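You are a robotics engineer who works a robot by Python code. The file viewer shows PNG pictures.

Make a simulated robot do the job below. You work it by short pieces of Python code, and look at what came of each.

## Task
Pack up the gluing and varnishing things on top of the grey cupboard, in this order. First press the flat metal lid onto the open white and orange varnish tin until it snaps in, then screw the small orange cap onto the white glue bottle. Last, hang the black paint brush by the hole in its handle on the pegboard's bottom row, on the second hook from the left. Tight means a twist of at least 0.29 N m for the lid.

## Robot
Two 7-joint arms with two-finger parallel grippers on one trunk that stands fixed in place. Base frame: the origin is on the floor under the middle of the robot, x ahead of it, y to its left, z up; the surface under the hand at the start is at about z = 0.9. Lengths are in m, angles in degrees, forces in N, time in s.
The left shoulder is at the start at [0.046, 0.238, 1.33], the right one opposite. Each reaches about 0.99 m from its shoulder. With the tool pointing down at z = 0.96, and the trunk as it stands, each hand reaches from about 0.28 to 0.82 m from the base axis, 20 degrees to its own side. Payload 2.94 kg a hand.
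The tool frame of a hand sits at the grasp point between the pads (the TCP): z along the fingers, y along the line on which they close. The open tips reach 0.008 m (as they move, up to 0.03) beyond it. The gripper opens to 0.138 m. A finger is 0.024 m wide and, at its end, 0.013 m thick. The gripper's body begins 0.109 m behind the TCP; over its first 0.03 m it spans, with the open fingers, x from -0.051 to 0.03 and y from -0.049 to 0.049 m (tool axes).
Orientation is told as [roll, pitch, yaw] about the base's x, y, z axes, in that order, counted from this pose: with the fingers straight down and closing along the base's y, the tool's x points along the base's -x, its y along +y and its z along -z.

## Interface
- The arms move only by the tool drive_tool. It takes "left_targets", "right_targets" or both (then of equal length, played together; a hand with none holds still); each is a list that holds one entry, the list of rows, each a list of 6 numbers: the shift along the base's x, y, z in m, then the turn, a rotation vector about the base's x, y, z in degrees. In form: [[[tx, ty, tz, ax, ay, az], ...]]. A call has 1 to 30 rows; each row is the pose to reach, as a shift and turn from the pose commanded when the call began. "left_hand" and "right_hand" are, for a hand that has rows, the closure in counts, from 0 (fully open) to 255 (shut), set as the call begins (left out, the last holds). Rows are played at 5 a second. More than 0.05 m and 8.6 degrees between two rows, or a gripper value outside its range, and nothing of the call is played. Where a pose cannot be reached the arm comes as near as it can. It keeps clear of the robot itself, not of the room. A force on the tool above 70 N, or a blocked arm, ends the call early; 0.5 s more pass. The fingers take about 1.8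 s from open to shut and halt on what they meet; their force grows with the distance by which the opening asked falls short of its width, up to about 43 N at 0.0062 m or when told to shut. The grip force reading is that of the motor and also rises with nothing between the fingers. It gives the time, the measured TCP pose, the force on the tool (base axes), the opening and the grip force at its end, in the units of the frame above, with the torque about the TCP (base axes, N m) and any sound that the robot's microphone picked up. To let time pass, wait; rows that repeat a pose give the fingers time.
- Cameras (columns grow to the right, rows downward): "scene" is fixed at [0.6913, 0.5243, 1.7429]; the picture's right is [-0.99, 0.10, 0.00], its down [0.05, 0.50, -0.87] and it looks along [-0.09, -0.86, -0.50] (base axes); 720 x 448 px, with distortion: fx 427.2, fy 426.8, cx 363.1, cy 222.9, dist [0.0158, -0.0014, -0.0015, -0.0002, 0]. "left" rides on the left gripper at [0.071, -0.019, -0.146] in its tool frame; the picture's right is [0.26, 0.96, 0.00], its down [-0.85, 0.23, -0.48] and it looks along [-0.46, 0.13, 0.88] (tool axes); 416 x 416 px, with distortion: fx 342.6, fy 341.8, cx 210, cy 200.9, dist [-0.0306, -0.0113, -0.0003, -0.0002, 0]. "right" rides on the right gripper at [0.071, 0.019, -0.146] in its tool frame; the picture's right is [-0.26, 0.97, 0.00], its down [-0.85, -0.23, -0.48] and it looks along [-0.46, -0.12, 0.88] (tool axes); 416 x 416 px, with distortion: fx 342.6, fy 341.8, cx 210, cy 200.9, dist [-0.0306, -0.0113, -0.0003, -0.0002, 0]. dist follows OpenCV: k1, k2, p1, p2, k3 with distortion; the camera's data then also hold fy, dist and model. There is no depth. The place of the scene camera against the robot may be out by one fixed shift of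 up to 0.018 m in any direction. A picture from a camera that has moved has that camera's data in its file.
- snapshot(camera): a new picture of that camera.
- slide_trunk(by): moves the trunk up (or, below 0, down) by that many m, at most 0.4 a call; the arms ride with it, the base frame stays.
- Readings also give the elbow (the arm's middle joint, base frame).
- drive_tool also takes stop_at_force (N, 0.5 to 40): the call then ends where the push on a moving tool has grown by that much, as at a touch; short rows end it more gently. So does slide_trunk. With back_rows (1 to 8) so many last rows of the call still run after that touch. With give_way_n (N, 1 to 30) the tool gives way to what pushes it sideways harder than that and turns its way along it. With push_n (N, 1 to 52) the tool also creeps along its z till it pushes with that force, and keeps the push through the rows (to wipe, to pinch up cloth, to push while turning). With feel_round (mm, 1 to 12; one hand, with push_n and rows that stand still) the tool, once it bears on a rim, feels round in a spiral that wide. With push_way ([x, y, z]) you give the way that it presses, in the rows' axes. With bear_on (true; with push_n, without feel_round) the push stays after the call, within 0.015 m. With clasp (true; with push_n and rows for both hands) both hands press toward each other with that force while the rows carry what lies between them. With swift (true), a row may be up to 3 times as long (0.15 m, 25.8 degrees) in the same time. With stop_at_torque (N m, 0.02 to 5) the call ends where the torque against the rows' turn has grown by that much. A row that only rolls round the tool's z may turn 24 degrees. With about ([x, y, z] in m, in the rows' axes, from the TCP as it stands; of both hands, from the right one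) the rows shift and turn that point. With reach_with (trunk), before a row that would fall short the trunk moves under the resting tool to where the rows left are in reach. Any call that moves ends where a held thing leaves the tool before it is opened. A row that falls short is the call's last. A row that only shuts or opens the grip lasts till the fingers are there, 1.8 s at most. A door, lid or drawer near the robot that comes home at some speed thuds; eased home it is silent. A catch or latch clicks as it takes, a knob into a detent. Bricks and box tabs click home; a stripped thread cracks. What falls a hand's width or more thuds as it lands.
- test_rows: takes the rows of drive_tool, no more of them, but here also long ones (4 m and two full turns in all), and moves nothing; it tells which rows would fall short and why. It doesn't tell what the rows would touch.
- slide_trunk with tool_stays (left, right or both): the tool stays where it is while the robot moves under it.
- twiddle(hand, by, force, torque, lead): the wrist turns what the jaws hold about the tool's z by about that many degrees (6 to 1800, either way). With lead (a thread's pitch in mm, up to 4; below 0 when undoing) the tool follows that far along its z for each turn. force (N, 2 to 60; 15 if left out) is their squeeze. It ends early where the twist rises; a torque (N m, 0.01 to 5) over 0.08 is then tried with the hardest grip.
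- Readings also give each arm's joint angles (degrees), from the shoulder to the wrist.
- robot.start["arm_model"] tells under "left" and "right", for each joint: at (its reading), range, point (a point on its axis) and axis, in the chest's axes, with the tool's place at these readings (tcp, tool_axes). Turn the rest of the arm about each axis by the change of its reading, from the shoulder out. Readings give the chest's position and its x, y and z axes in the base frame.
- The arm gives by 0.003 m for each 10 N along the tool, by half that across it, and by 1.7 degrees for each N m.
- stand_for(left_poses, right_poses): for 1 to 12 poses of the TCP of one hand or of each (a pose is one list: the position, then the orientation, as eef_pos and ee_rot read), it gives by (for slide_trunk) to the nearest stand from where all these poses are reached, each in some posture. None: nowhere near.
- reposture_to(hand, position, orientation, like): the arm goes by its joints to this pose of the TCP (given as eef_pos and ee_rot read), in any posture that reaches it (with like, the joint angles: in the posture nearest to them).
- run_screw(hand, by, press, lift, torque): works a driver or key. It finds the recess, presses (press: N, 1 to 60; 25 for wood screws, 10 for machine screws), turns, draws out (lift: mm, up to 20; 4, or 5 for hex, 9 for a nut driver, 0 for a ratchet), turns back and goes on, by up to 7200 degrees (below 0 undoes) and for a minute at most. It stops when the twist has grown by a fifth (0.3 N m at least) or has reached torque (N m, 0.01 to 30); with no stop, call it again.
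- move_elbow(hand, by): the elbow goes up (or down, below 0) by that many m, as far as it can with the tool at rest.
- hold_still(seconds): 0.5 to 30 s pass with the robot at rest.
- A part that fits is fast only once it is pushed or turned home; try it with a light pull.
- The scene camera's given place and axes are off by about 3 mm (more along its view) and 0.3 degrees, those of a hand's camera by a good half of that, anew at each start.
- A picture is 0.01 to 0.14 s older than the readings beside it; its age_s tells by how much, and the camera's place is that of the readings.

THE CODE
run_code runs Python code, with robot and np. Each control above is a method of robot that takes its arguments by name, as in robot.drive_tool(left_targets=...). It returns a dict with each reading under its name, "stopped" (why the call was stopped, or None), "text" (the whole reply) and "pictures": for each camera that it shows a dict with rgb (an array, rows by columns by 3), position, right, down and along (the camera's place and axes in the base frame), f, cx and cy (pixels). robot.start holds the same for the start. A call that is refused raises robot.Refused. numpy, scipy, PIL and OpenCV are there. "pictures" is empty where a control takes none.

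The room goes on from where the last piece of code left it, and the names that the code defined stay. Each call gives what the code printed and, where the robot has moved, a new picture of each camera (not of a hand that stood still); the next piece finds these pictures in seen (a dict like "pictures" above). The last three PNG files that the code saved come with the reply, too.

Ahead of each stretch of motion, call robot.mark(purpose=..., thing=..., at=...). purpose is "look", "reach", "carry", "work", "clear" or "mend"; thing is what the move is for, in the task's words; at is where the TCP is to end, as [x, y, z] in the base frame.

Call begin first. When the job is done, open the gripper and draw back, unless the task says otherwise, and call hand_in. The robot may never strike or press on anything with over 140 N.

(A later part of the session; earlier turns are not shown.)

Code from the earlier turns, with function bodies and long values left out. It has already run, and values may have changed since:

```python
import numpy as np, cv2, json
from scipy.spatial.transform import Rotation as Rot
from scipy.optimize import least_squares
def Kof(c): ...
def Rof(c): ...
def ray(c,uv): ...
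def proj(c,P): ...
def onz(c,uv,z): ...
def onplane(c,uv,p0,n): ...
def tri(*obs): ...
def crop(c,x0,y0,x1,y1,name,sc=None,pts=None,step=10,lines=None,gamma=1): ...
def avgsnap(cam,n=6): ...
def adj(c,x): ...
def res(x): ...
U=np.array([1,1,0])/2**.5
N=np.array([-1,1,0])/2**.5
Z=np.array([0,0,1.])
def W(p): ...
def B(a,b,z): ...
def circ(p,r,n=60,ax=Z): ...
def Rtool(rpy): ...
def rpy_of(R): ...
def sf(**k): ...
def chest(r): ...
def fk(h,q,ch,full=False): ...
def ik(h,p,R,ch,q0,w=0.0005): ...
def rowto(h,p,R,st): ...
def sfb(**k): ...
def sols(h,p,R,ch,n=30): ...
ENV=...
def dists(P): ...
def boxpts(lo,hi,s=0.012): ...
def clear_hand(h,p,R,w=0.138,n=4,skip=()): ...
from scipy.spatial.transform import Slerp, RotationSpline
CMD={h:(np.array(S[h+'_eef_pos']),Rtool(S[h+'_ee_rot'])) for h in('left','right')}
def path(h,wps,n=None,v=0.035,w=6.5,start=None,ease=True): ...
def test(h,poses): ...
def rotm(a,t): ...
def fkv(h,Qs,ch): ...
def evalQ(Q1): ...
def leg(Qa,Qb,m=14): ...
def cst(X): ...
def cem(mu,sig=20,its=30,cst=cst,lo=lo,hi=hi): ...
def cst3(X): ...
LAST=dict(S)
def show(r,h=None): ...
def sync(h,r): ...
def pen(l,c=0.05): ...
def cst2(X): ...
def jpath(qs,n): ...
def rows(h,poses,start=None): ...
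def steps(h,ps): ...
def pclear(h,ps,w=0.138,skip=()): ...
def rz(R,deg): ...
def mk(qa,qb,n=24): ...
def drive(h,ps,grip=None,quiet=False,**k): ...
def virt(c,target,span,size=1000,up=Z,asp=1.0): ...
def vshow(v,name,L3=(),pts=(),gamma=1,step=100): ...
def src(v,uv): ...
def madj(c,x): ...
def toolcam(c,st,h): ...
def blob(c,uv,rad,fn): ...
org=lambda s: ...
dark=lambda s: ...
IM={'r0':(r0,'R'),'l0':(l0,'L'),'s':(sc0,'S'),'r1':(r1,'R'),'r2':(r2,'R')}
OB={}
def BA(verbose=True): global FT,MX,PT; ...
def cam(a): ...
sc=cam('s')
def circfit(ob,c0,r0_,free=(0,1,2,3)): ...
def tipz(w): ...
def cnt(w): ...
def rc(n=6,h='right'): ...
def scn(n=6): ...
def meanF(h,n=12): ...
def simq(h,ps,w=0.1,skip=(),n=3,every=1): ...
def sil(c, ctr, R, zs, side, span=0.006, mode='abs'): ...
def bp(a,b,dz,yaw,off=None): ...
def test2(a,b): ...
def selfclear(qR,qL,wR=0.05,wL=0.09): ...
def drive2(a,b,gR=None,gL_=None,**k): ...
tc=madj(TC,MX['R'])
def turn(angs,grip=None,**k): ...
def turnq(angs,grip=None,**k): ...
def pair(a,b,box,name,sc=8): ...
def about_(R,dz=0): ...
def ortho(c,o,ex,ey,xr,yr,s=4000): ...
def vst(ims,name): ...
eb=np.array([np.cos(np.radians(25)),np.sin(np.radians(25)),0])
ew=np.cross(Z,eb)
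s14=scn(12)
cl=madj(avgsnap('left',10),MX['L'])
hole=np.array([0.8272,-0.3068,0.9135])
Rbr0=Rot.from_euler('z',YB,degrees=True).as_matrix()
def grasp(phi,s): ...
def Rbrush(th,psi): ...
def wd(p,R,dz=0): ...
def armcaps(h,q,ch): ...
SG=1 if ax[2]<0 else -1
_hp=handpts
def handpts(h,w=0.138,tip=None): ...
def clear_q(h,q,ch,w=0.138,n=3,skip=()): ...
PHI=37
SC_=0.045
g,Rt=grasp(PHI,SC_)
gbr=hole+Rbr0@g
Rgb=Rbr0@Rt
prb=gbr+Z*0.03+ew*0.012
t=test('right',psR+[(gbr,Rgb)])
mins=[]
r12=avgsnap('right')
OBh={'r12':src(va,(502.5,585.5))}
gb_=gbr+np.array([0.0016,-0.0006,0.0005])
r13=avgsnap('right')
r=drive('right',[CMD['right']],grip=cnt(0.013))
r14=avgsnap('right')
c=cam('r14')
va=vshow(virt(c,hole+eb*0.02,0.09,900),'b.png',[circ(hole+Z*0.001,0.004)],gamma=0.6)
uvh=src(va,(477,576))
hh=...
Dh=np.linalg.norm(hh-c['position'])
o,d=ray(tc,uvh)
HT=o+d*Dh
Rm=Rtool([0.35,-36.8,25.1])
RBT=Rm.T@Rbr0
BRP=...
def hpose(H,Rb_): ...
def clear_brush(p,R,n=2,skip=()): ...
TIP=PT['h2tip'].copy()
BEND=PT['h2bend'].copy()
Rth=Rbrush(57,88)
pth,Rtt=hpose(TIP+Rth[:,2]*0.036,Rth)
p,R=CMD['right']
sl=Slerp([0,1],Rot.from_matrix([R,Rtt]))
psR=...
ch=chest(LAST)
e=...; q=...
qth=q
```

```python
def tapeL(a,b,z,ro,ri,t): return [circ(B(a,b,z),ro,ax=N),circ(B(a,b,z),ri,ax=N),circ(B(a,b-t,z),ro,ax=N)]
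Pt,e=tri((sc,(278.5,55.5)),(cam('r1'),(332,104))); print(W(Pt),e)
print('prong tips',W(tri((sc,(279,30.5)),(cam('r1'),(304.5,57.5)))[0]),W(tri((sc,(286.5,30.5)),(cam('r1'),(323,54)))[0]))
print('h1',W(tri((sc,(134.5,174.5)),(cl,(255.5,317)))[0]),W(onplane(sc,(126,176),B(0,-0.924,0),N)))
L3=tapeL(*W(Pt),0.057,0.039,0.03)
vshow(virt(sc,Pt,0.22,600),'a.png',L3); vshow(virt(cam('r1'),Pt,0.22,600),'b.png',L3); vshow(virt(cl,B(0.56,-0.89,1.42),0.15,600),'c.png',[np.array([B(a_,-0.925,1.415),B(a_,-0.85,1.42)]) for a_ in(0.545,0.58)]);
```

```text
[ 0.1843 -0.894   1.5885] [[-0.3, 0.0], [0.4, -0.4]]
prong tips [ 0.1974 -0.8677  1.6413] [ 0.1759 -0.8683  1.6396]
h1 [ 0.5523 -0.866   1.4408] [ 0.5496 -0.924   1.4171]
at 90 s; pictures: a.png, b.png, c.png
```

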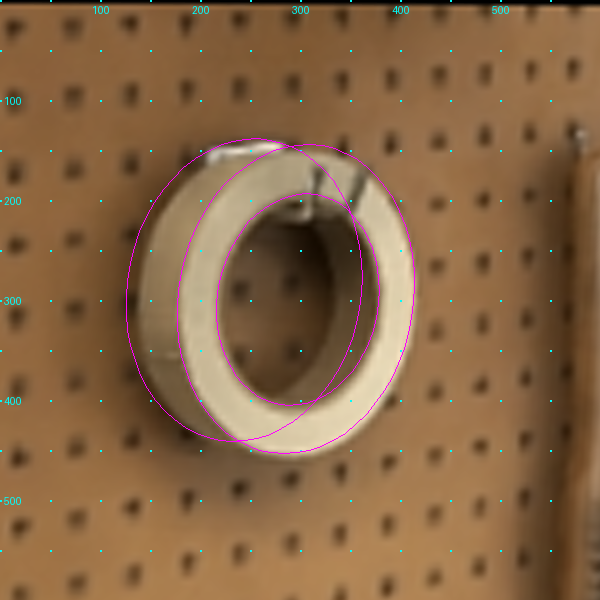

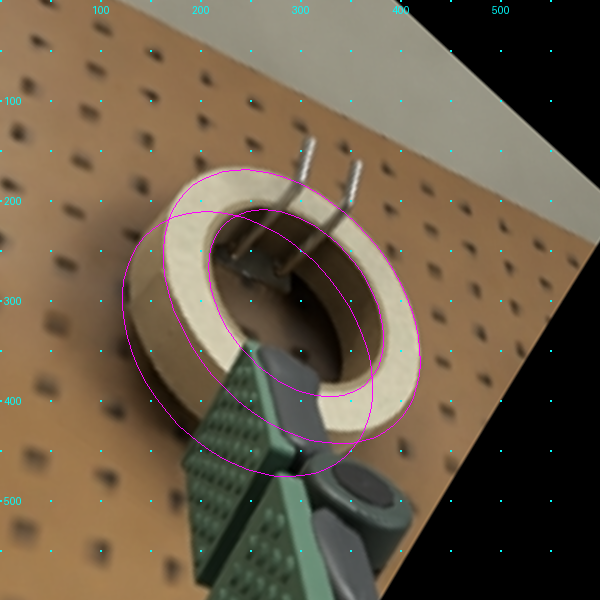

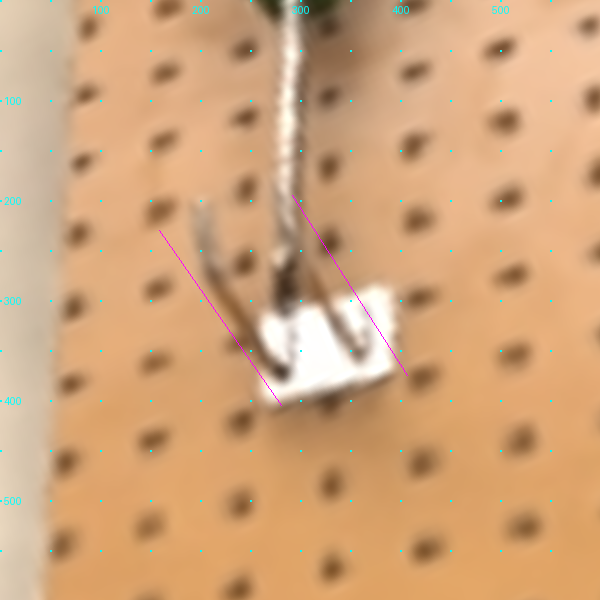

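```python
ENV['tape']=((0.125,-0.93,1.53),(0.245,-0.89,1.648)); ENV['tapehook']=((0.172,-0.93,1.615),(0.2,-0.865,1.645))
ENV['tophooks']=((0.385,-0.93,1.615),(0.395,-0.84,1.65)); ENV['h1']=((0.548,-0.93,1.41),(0.58,-0.862,1.443))
HH=0.007
def wire(u,BEND=None,at=60,as_=5):
    BEND=globals()['BEND'] if BEND is None else BEND
    a=np.radians(at if u>0 else as_); return BEND+u*(N*np.cos(a)+Z*np.sin(a))
def thread(u,psi=88,th=None):
    A,Bq=wire(u-HH),wire(u+HH); d=Bq-A; t=np.degrees(np.arctan2(d[2],d@N)); M=(A+Bq)/2; d/=np.linalg.norm(d)
    if abs(u)<HH: s=BEND-M; s-=d*(s@d); M=M+s/2
    if th is None: th=np.clip(t,14,56)
    Rb_=Rbrush(th,psi); return hpose(M+Rb_[:,2]*HH,Rb_)
seq=[thread(u) for u in(0.04,0.03,0.02,0.01,0.005,0,-0.005,-0.013)]+[thread(-0.013,ps_,16) for ps_ in(75,60,45,30,15,0)]
q=qth
for p_,R_ in seq:
    q,e,_=ik('right',p_,R_,ch,q); print(q.round(0),round(e,1),clear_q('right',q,ch,0.027,2),clear_brush(p_,R_,2,('h2',)))
print(test('right',psR[1::2]+seq))
```

```text
[106.  59. -66.  62.  86. -73. -29.] 0.0 [(0.042, 'fing', 'h2'), (0.067, 'fing', 'board')] [(0.025, 'brush', 'sdriver'), (0.033, 'brush', 'h1')]
[106.  59. -66.  62.  86. -72. -30.] 0.0 [(0.035, 'fing', 'h2'), (0.062, 'fing', 'board')] [(0.022, 'brush', 'sdriver'), (0.028, 'brush', 'h1')]
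[105.  59. -66.  62.  86. -71. -30.] 0.0 [(0.028, 'fing', 'h2'), (0.057, 'fing', 'board')] [(0.019, 'brush', 'sdriver'), (0.025, 'brush', 'h1')]
[104.  60. -66.  63.  85. -70. -30.] 0.0 [(0.022, 'fing', 'h2'), (0.052, 'fing', 'board')] [(0.017, 'brush', 'sdriver'), (0.025, 'brush', 'h1')]
[103.  61. -67.  67.  83. -68. -28.] 0.0 [(0.019, 'fing', 'h2'), (0.05, 'fing', 'board')] [(0.017, 'brush', 'sdriver'), (0.025, 'brush', 'h1')]
[ 95.  67. -69.  86.  58. -59. -17.] 0.0 [(0.016, 'fing', 'h2'), (0.051, 'fing', 'board')] [(0.017, 'brush', 'sdriver'), (0.025, 'brush', 'h1')]
[ 87.  69. -70.  94.  31. -54.  -9.] 0.0 [(0.015, 'fing', 'h2'), (0.053, 'fing', 'board')] [(0.017, 'brush', 'sdriver'), (0.025, 'brush', 'h1')]
[ 87.  69. -70.  92.  31. -53. -10.] 0.0 [(0.01, 'fing', 'h2'), (0.045, 'fing', 'board')] [(0.017, 'brush', 'sdriver'), (0.025, 'brush', 'h1')]
[ 93.  68. -72.  90.  47. -56. -28.] 0.0 [(0.011, 'fing', 'h2'), (0.048, 'fing', 'board')] [(0.032, 'brush', 'h1'), (0.034, 'brush', 'sdriver')]
[ 98.  66. -74.  85.  59. -62. -47.] 0.0 [(0.009, 'fing', 'h2'), (0.052, 'fing', 'board')] [(0.047, 'brush', 'board'), (0.056, 'brush', 'shelf')]
[102.  63. -76.  79.  67. -70. -64.] 0.0 [(0.01, 'fing', 'h2'), (0.055, 'fing', 'board')] [(0.018, 'brush', 'shelf'), (0.047, 'brush', 'board')]
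[105.  58. -78.  71.  72. -78. -79.] 0.0 [(0.01, 'fing', 'h2'), (0.059, 'fing', 'board')] [(0.003, 'brush', 'shelf'), (0.047, 'brush', 'board')]
[108.  52. -82.  63.  75. -86. -94.] 0.0 [(0.011, 'fing', 'h2'), (0.062, 'fing', 'board')] [(0.003, 'brush', 'shelf'), (0.047, 'brush', 'board')]
[ 111.   46.  -86.   53.   75.  -92. -109.] 0.0 [(0.011, 'fing', 'h2'), (0.064, 'fing', 'board')] [(0.003, 'brush', 'shelf'), (0.048, 'brush', 'board')]
every row is in reach
at 90 s; pictures: scene
```

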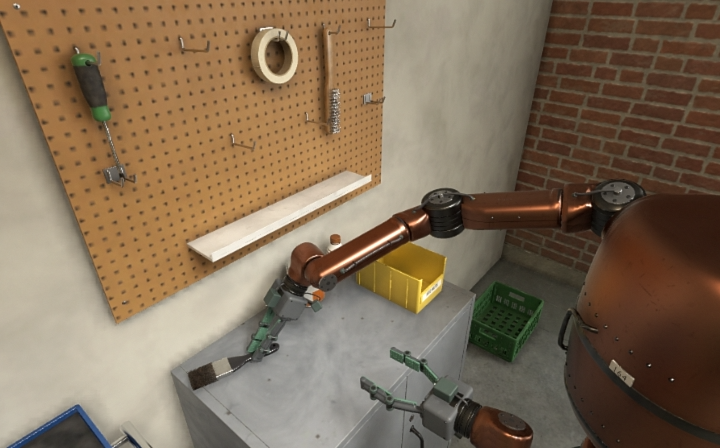

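```python
robot.mark(purpose='carry',thing='black paint brush',at=thread(-0.013,0,16)[0].tolist())
r=drive('right',psR)
r15=avgsnap('right',10); IM['r15']=(r15,'R'); c=cam('r15'); st15=dict(LAST); s15=scn(10); cl=madj(avgsnap('left',10),MX['L'])
def holeW(c):
    Rct=Rof(c).T@Rof(tc); return c['position']+Rct@(HT-tc['position']),Rct@RBT
H,Rb_=holeW(c); print(W(H),Rb_.T@(TIP-H))
def hookL(): return [np.array([wire(-0.07),wire(0),wire(0.02)])]
def holeL(H,Rb_): return [circ(H,0.0042,ax=Rb_[:,2]),circ(H-Rb_[:,2]*0.014,0.0042,ax=Rb_[:,2])]
va=vshow(virt(c,TIP,0.11,1000),'a.png',hookL()+holeL(H,Rb_),gamma=0.7)
vb=vshow(virt(s15,TIP,0.14,800),'b.png',hookL()+holeL(H,Rb_),gamma=0.7)
vc=vshow(virt(cl,TIP,0.14,800),'c.png',hookL()+holeL(H,Rb_),gamma=0.9)
```

```text
time: 95.1
right_eef_pos: [0.8226, -0.323, 1.4856]
right_ee_rot: [-38.2, -29.4, 68.0]
right_wrist_force: [-0.9, -0.4, -1.3]
right_moment: [-0.02, 0.03, 0.02]
right_grip_width: 0.0265
right_finger_force: 42.4
right_joint angles: [108.4, 59.0, -67.9, 61.8, 87.5, -73.4, -28.3]
right_elbow: [0.3361, -0.4276, 1.4806]
right joints allow a turn about the tool's z of: [200.0, -140.0]
trunk travel left (down, up): [-0.464, 0.27]
chest position: [0.012, 0.0007, 1.2916]
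err mm [-1.6  1.8  1.8] deg 0.46 stopped None
[ 0.3153 -0.82    1.4721] [-0.0008 -0.0012 -0.0386]
at 95 s; pictures: scene, right, a.png, b.png, c.png
```

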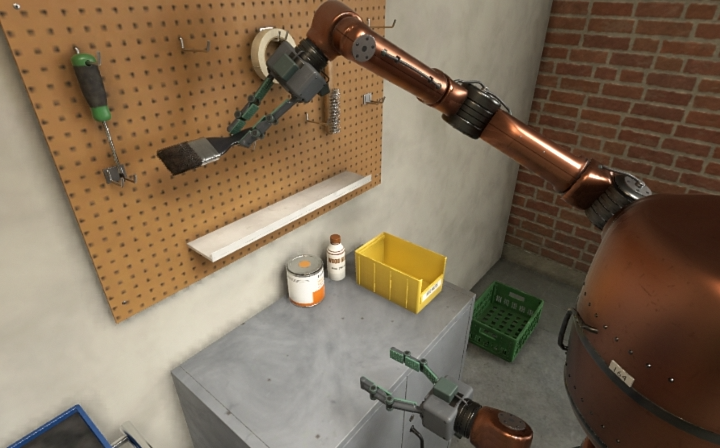

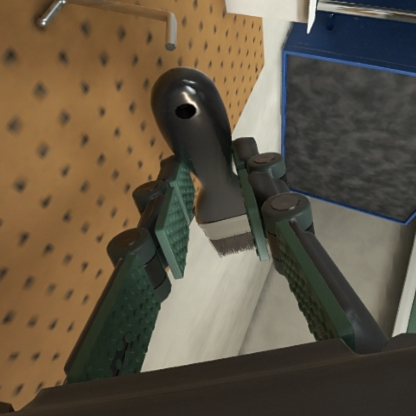

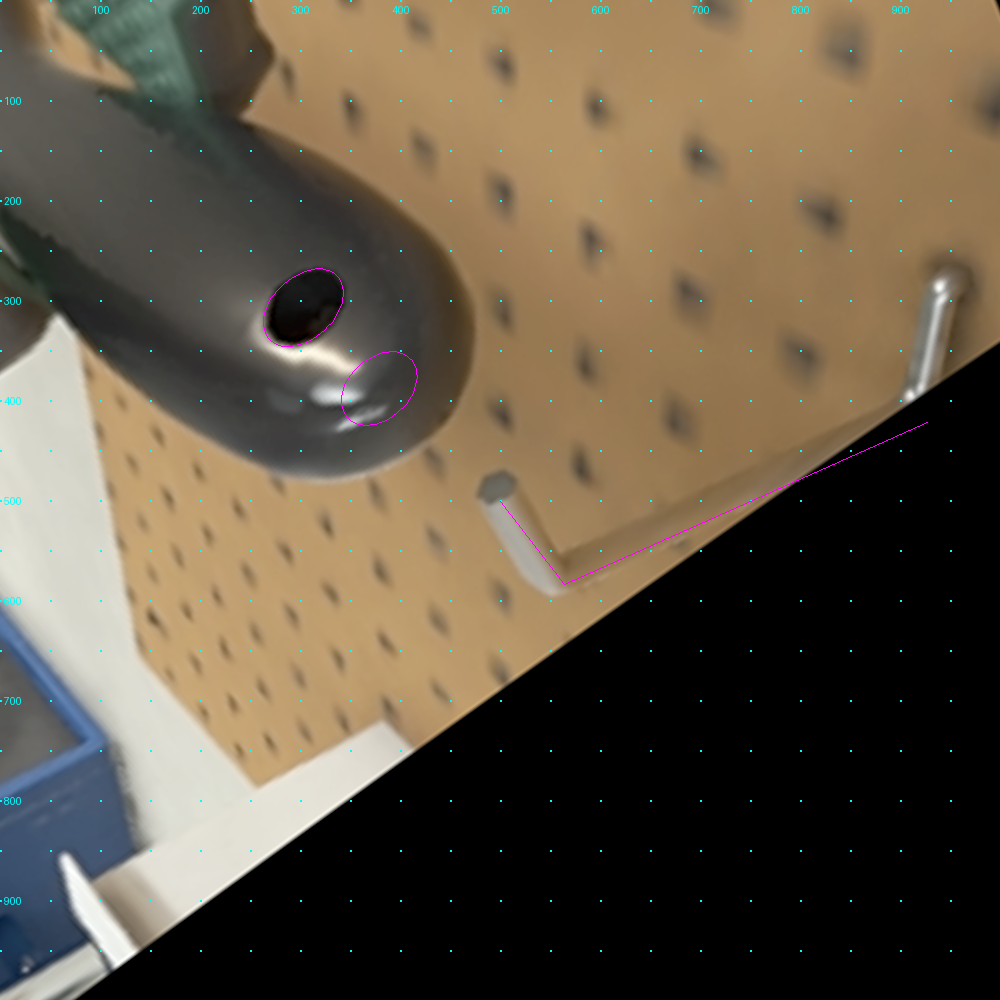

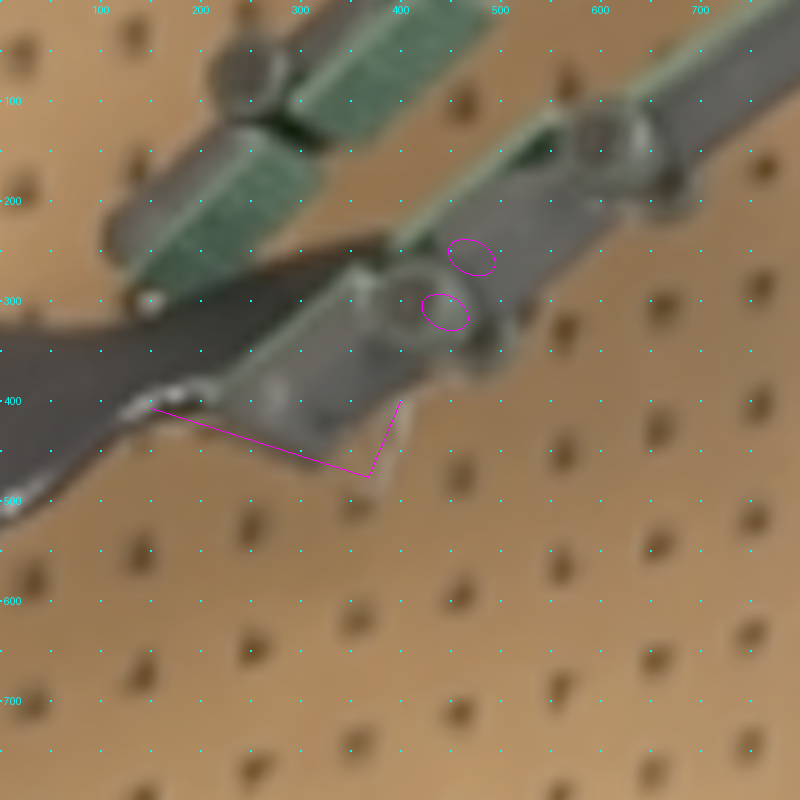

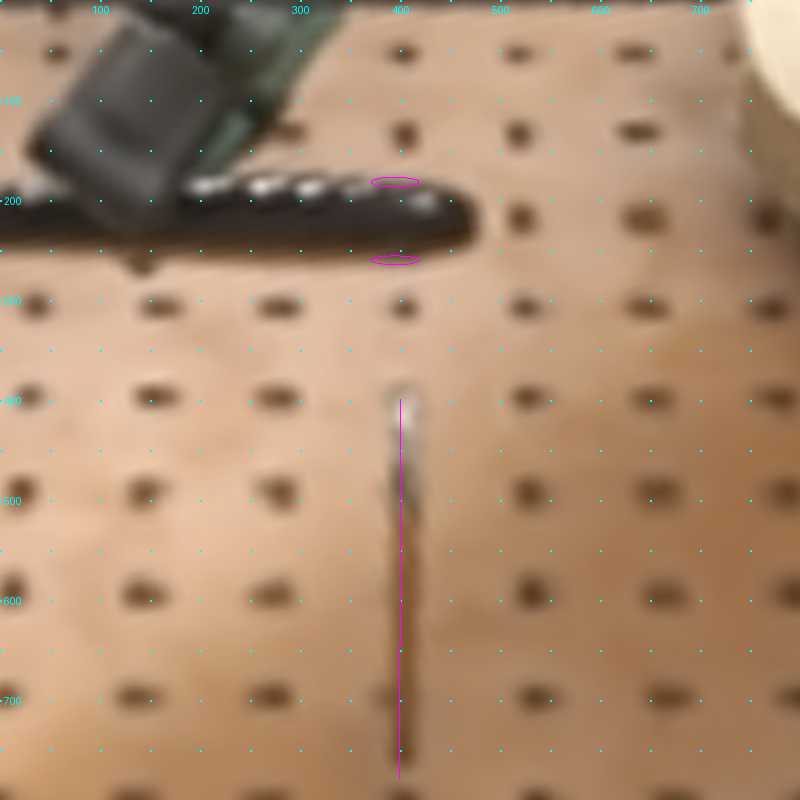

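```python
GO=PT['h2hole'].copy()
def gridobs(c,pitch=0.025,ar=(-4,13),zr=(-6,5),mask=None,GO=GO,mind=12):
    out=[]; s=2000; g=c['rgb'].astype(np.float32)
    xs=np.arange(-0.009,0.0091,1/s); X,Y=np.meshgrid(xs,xs)
    for i in range(*ar):
        for j in range(*zr):
            P=GO+U*i*pitch+Z*j*pitch; q=(P-c['position'])@Rof(c).T
            if q[2]<0.05 or np.hypot(*q[:2])/q[2]>0.9: continue
            uv=proj(c,(P+X[...,None]*U+Y[...,None]*Z).reshape(-1,3))
            if uv.min()<1 or uv[:,0].max()>g.shape[1]-2 or uv[:,1].max()>g.shape[0]-2: continue
            pa=cv2.remap(g,uv[:,0].reshape(X.shape).astype(np.float32),uv[:,1].reshape(X.shape).astype(np.float32),cv2.INTER_CUBIC)
            bd=np.r_[pa[0],pa[-1],pa[:,0],pa[:,-1]]
            if (bd[:,0]/(bd[:,2]+1)).min()<1.25 or bd[:,0].std()>0.06*bd[:,0].mean(): continue
            w=np.median(bd[:,0])-pa[...,0]
            if w.max()<mind: continue
            w=np.clip(w-0.35*w.max(),0,None); Pm=P+U*(w*X).sum()/w.sum()+Z*(w*Y).sum()/w.sum(); out.append((i,j,proj(c,Pm)))
    return out
cams={'r1':cam('r1'),'r15':cam('r15'),'s':s14,'l':cam('l3')}
GOB={k:gridobs(v) for k,v in cams.items()}; print({k:len(v) for k,v in GOB.items()})
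HOB={'r1':dict(tip=(279.3,231.9),tipline=[(281.7,240),(284.9,250)],shank=[(286.4,268),(284,280)]),
 'r15':dict(tip=src(va,(497,487)),tipline=[src(va,(520,527)),src(va,(540,560))],shank=[src(va,(650,532)),src(va,(760,482))]),
 's':dict(tip=(254.4,141),tipline=[(253.6,144.5)],shank=[(236,144),(244,145.6),(250,147)])}
def fitall(cams,GOB,HOB):
    ks=list(cams)
    def un(x): return x[:3],x[3],x[4:9],{k:adj(cams[k],x[9+6*i:15+6*i]) for i,k in enumerate(ks)}
    def linedist(c,A,Bq,uv):
        a,b=proj(c,[A,Bq]); t=(b-a)/np.linalg.norm(b-a); d=np.array(uv)-a; return t[0]*d[1]-t[1]*d[0]
    def rs(x):
        o,pit,hk,cs=un(x); r=[]; bend=o+N*hk[0]+Z*hk[1]; tip=wire(hk[2],bend,hk[3]*1000); base=wire(-0.06,bend,as_=hk[4]*1000)
        for i,k in enumerate(ks):
            G=GOB[k]; ij=np.array([g[:2] for g in G]); r.append(((proj(cs[k],o+pit*(np.outer(ij[:,0],U)+np.outer(ij[:,1],Z)))-np.array([g[2] for g in G]))/0.6).ravel())
            if k in HOB:
                h=HOB[k]; 
                if 'tip' in h: r.append((proj(cs[k],tip)-h['tip'])/0.4)
                r.append([linedist(cs[k],bend,tip,u)/0.4 for u in h['tipline']]+[linedist(cs[k],bend,base,u)/0.4 for u in h['shank']])
            r+=[x[9+6*i:12+6*i]/0.0015,x[12+6*i:15+6*i]/0.003]
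        return np.concatenate(r)
    f=least_squares(rs,np.r_[GO,0.025,0.0736,0.0096,0.02,0.060,0.005,np.zeros(6*len(ks))],x_scale=0.001,loss='soft_l1')
    o,pit,hk,cs=un(f.x); print('grid',W(o),pit,'hook',hk,'rms',np.sqrt(np.mean(f.fun**2)))
    for i,k in enumerate(ks): print(k,(W(f.x[9+6*i:12+6*i])*1000).round(1),np.degrees(f.x[12+6*i:15+6*i]).round(2))
    return o,pit,hk,cs
GOf,PIT,HK,cs=fitall(cams,GOB,HOB)
BENDf=GOf+N*HK[0]+Z*HK[1]; TIPf=wire(HK[2],BENDf,HK[3]*1000); H,Rb_=holeW(cs['r15']); print(W(BENDf),W(TIPf),W(H),'tip in brush frame',Rb_.T@(TIPf-H))
```

```text
{'r1': 56, 'r15': 37, 's': 171, 'l': 143}
grid [ 0.3143 -0.9242  1.4128] 0.025264646347347826 hook [0.0741 0.0105 0.0193 0.0647 0.0044] rms 0.3586820706233257
r1 [-0.5 -0.   0.2] [-0.14  0.04  0.03]
r15 [-0.8  0.6 -0.3] [-0.02  0.14 -0.08]
s [ 1.1 -0.5 -0.1] [-0.05  0.15 -0.05]
l [ 0.3 -0.1  0.3] [-0.    0.02  0.04]
[ 0.3143 -0.8501  1.4232] [ 0.3143 -0.8419  1.4407] [ 0.3143 -0.8194  1.4715] tip in brush frame [ 0.0002 -0.0021 -0.038 ]
at 95 s; pictures: none, as the robot has not moved
```

```python
BEND=BENDf; TIP=TIPf; AT=64.5; AS=4.5; LT=0.0194; HH=0.0066
def wire(u,BEND=None,at=None,as_=None):
    BEND=globals()['BEND'] if BEND is None else BEND
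    a=np.radians((AT if at is None else at) if u>0 else (AS if as_ is None else as_)); return BEND+u*(N*np.cos(a)+Z*np.sin(a))
def threadM(u):
    A,Bq=wire(u-HH),wire(u+HH); d=Bq-A; t=np.degrees(np.arctan2(d[2],d@N)); M=(A+Bq)/2; d/=np.linalg.norm(d)
    if abs(u)<HH: s=BEND-M; s-=d*(s@d); M=M+s/2
    return M,t
def thread(u,psi=88,th=None):
    M,t=threadM(u)
    if th is None: th=np.clip(t,12,59)
    Rb_=Rbrush(th,psi); return hpose(M+Rb_[:,2]*HH-BIAS,Rb_)
def locate(c,verbose=True):
    G=gridobs(c,PIT,GO=GOf,zr=(-8,6),ar=(-8,13)); ij=np.array([g[:2] for g in G]); uv=np.array([g[2] for g in G]); P=GOf+PIT*(np.outer(ij[:,0],U)+np.outer(ij[:,1],Z))
    f=least_squares(lambda x:np.r_[((proj(adj(c,x),P)-uv)/0.6).ravel(),x[:3]/0.0015,x[3:]/0.003],np.zeros(6),x_scale=0.001,loss='soft_l1')
    if verbose: print('n',len(G),'corr',(W(f.x[:3])*1000).round(1),np.degrees(f.x[3:]).round(2),'rms',np.sqrt(np.mean(f.fun**2)).round(2))
    return adj(c,f.x)
def cmdH(): p,R=CMD['right']; return p+R@HT
def look(save=True):
    global c,H,Rb_,cl,va,sN
    c=locate(rc(8)); H,Rb_=holeW(c); M=H-Rb_[:,2]*HH
    print('bore mid rel. bend (a,b,z) mm',(W(M-BEND)*1000).round(1),'axis elev',np.degrees(np.arcsin(Rb_[2,2])).round(1),'true-cmd',(W(H-cmdH())*1000).round(1))
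    print('tip in brush',(Rb_.T@(TIP-H)*1000).round(1),'bend in brush',(Rb_.T@(BEND-H)*1000).round(1))
    if save:
        cl=madj(avgsnap('left',8),MX['L']); sN=scn(8); hl=[np.array([wire(-0.07),wire(0),wire(LT)])]
        va=vshow(virt(c,TIP*0.5+H*0.5,0.09,900),'a.png',hl+holeL(H,Rb_),gamma=0.7)
        vshow(virt(sN,BEND,0.14,600),'b.png',gamma=0.7); vshow(virt(cl,BEND,0.14,600),'c.png')
BIAS=H-cmdH(); print(W(BIAS))
r=drive('right',path('right',[thread(LT+HH+0.009)],n=4)); look()
```

```text
[-0.0001  0.003   0.0009]
time: 96.3
right_eef_pos: [0.831, -0.3325, 1.4727]
right_ee_rot: [-36.2, -29.7, 67.3]
right_wrist_force: [-0.5, 0.3, -1.3]
right_moment: [0.0, 0.04, -0.01]
right_grip_width: 0.0265
right_finger_force: 43.0
right_joint angles: [107.7, 57.4, -67.2, 57.1, 89.0, -73.7, -31.5]
right_elbow: [0.3435, -0.4204, 1.4783]
right joints allow a turn about the tool's z of: [200.0, -140.0]
trunk travel left (down, up): [-0.464, 0.27]
chest position: [0.0121, 0.0006, 1.2916]
err mm [-2.2  1.3 -0.5] deg 0.37 stopped None
n 47 corr [-0.5  1.2 -0.2] [-0.13 -0.06 -0.06] rms 0.56
bore mid rel. bend (a,b,z) mm [-0.8 15.  30.7] axis elev 58.7 true-cmd [-0.8  3.   0. ]
tip in brush [  0.9   1.  -21.5] bend in brush [  1.1   3.1 -40.7]
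at 96 s; pictures: scene, right, a.png, b.png, c.png
```

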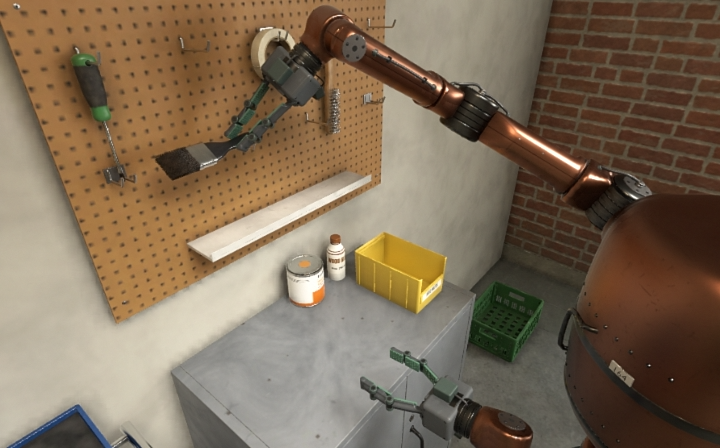

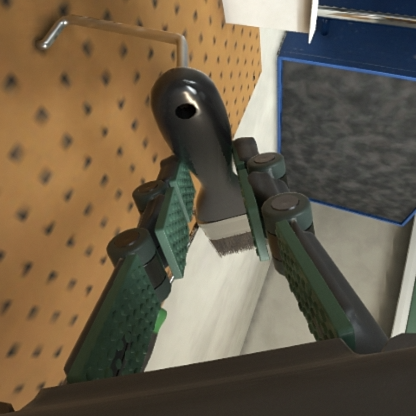

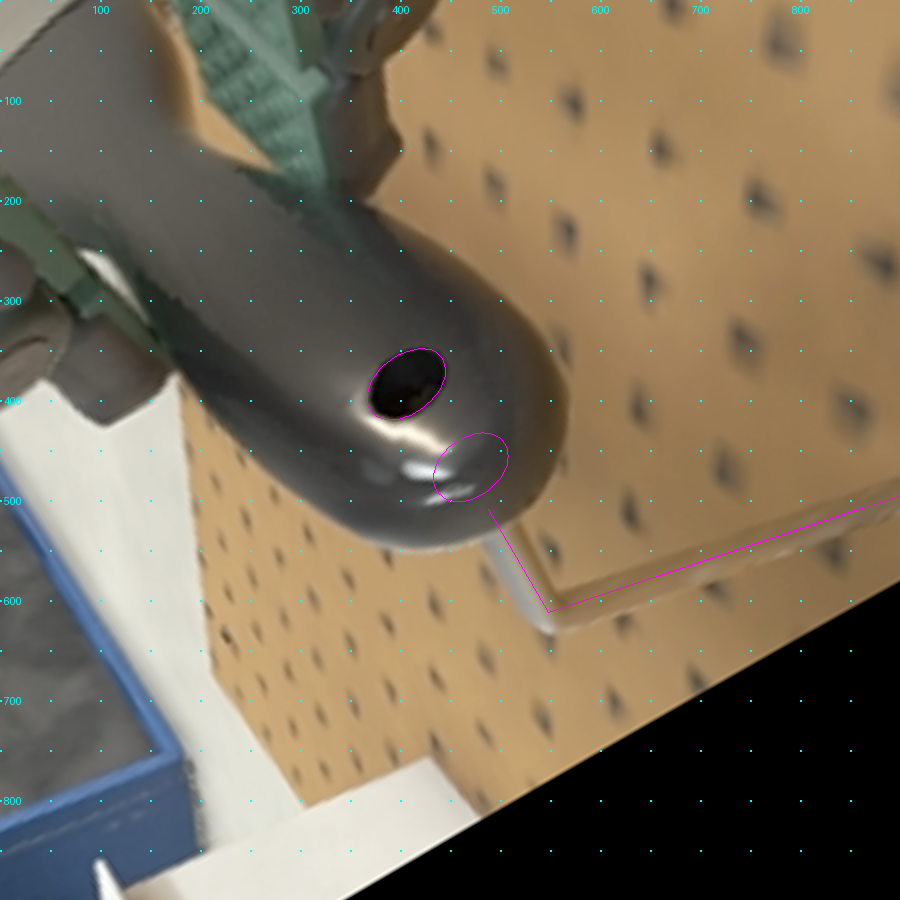

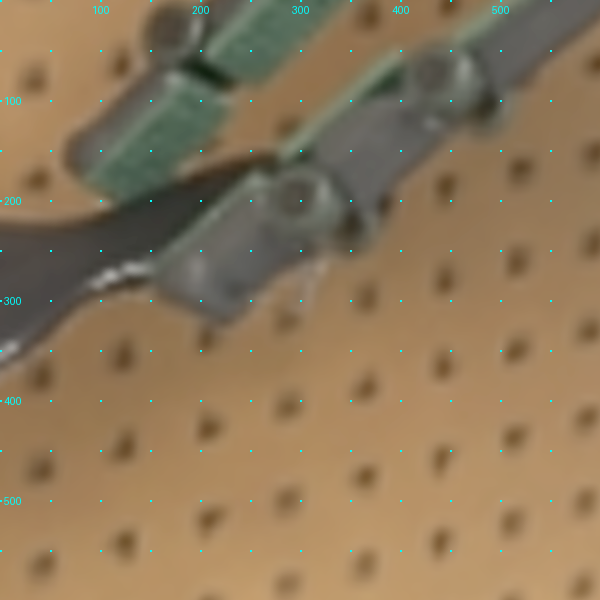

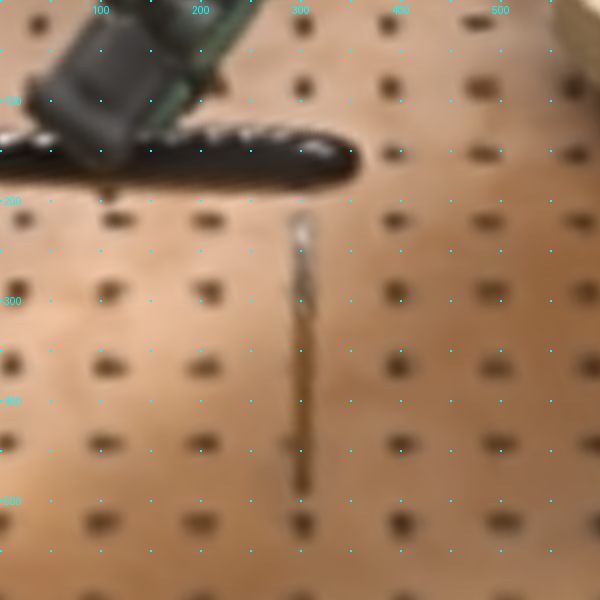

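```python
BIAS=H-cmdH()
r=drive('right',[thread(u) for u in(0.032,0.028,0.025,0.022,0.019,0.016,0.013,0.010,0.008)],stop_at_force=3); look()
```

```text
time: 98.5
right_eef_pos: [0.8412, -0.3413, 1.4507]
right_ee_rot: [-36.2, -29.8, 67.3]
right_wrist_force: [-0.7, 0.8, -0.5]
right_moment: [-0.02, 0.04, -0.04]
right_grip_width: 0.0265
right_finger_force: 42.5
right_joint angles: [105.3, 57.7, -67.0, 57.5, 88.4, -71.7, -31.9]
right_elbow: [0.3468, -0.4258, 1.4661]
right joints allow a turn about the tool's z of: [200.0, -140.0]
trunk travel left (down, up): [-0.464, 0.27]
chest position: [0.0119, 0.0008, 1.2916]
err mm [-0.7  0.2  1. ] deg 0.28 stopped None
n 39 corr [-1.5  2.2 -0. ] [-0.12 -0.17 -0.1 ] rms 0.61
bore mid rel. bend (a,b,z) mm [-0.4  3.1  8.6] axis elev 58.7 true-cmd [-1.1  2.7  1.4]
tip in brush [ 0.3 -0.2  3.7] bend in brush [  0.5   1.8 -15.6]
at 99 s; pictures: scene, right, a.png, b.png, c.png
```

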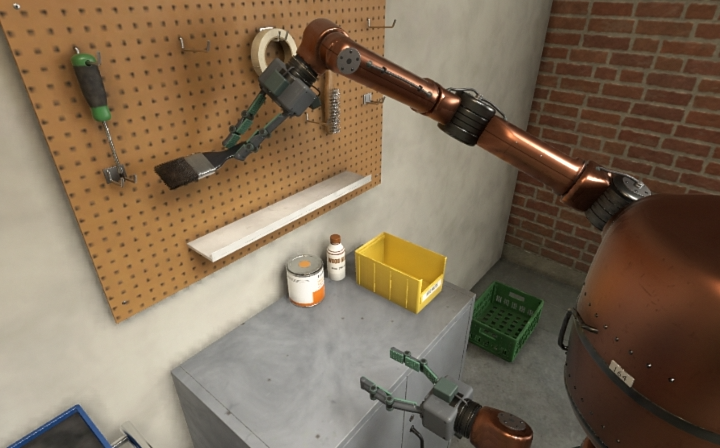

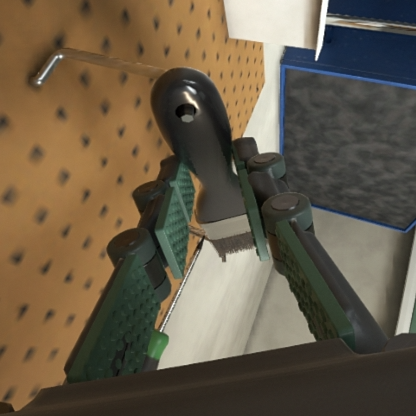

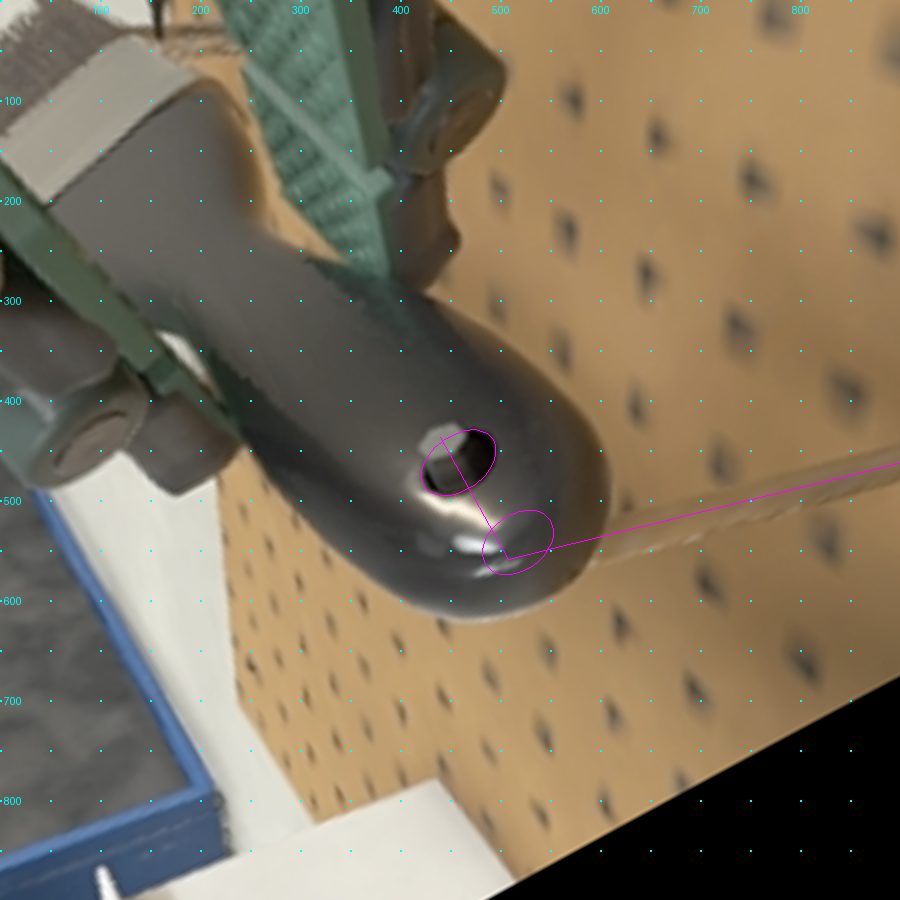

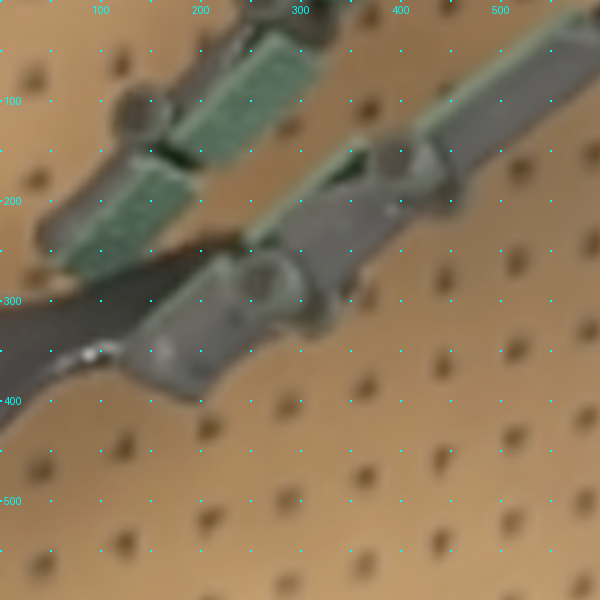

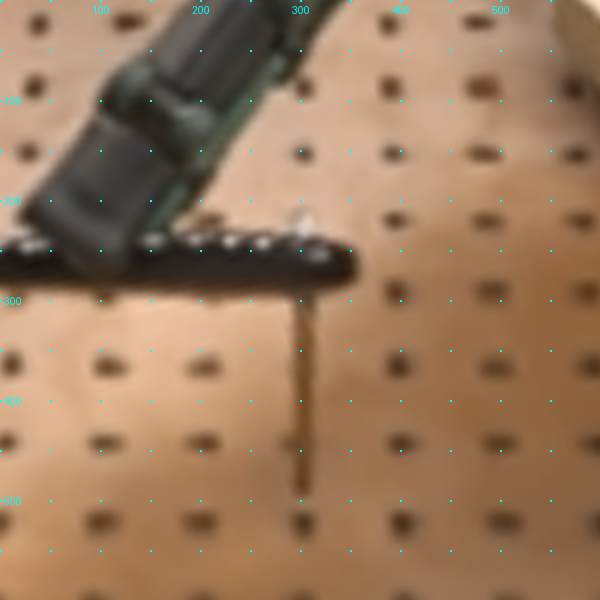

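```python
BIAS=(BIAS+H-cmdH())/2
ps=[thread(u) for u in(0.0062,0.0048,0.0036,0.0026,0.0017,0.0008,0.0)]; print(steps('right',ps))
r=drive('right',ps,stop_at_force=6); look()
```

```text
{'n': 7, 'len': np.float64(0.014), 'rot': 24, 'maxd': np.float64(0.002), 'maxw': np.float64(5.3)}
time: 100.4
right_eef_pos: [0.8385, -0.3387, 1.4361]
right_ee_rot: [-60.0, -18.6, 77.3]
right_wrist_force: [-2.4, 0.2, -2.3]
right_moment: [0.06, 0.03, -0.09]
right_grip_width: 0.0265
right_finger_force: 42.8
right_joint angles: [99.3, 67.7, -74.1, 85.0, 62.2, -57.2, -16.7]
right_elbow: [0.3142, -0.4849, 1.4346]
right joints allow a turn about the tool's z of: [270.0, -160.0]
trunk travel left (down, up): [-0.464, 0.27]
chest position: [0.0113, -0.0001, 1.293]
err mm [-1.7  0.8  0.1] deg 0.11 stopped None
n 56 corr [-0.6  0.8  0. ] [-0.01  0.01 -0.07] rms 0.58
bore mid rel. bend (a,b,z) mm [ 0.2 -1.2  1.3] axis elev 34.5 true-cmd [-0.7  2.6  0.6]
tip in brush [-0.6 -8.  10.4] bend in brush [-0.2  1.7 -6.3]
at 100 s; pictures: scene, right, a.png, b.png, c.png
```

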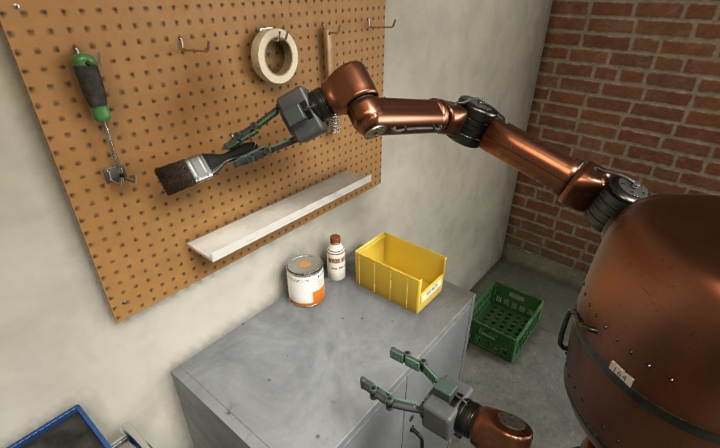

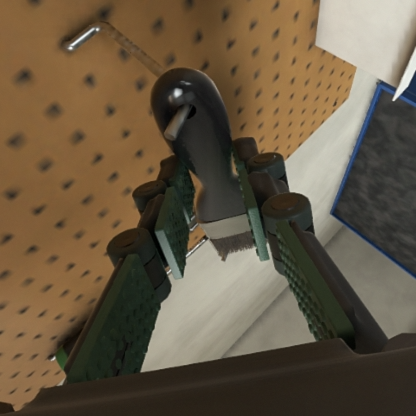

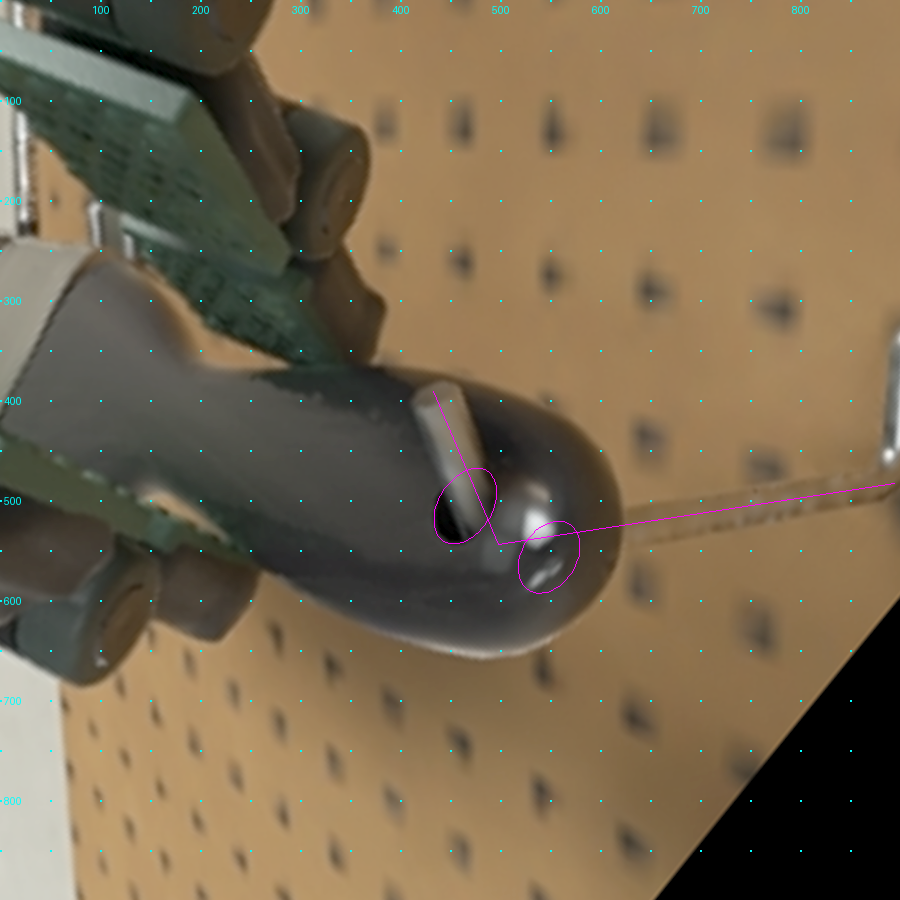

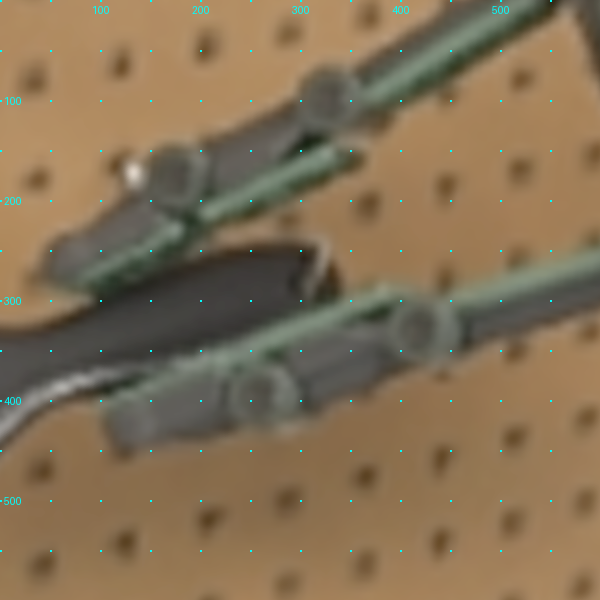

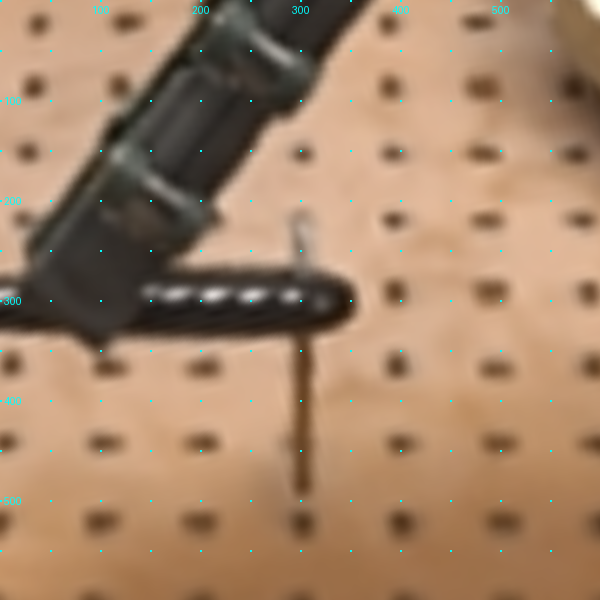

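```python
BIAS=BIAS+np.array([0.0004,0,0.0003])
ps=[thread(-0.0008),thread(-0.0017),thread(-0.0027,87),thread(-0.004,85,17),thread(-0.006,81,15.5),thread(-0.009,75,15.5),thread(-0.011,68,15.5),thread(-0.012,61,15.5),thread(-0.012,54,15.5),thread(-0.012,48,15.5)]; print(steps('right',ps))
r=drive('right',ps,stop_at_force=7); look()
```

```text
{'n': 10, 'len': np.float64(0.037), 'rot': 55, 'maxd': np.float64(0.005), 'maxw': np.float64(7.0)}
time: 103.0
right_eef_pos: [0.8322, -0.3472, 1.403]
right_ee_rot: [-49.6, 20.5, 95.6]
right_wrist_force: [-0.7, 0.1, 0.7]
right_moment: [0.0, 0.06, 0.03]
right_grip_width: 0.0265
right_finger_force: 43.0
right_joint angles: [106.6, 64.7, -85.1, 81.6, 69.1, -64.0, -58.2]
right_elbow: [0.3215, -0.46, 1.4637]
right joints allow a turn about the tool's z of: [300.0, -120.0]
trunk travel left (down, up): [-0.464, 0.27]
chest position: [0.0113, -0.0002, 1.2935]
err mm [-1.8  0.3  0.4] deg 0.38 stopped None
n 46 corr [0.1 1.7 1.8] [-0.03 -0.17  0.01] rms 0.58
bore mid rel. bend (a,b,z) mm [  0.2 -11.7  -0.5] axis elev 15.6 true-cmd [-0.5  2.9  1.5]
tip in brush [-8.  -8.8 17.4] bend in brush [1.7 2.1 4.8]
at 103 s; pictures: scene, right, a.png, b.png, c.png
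```

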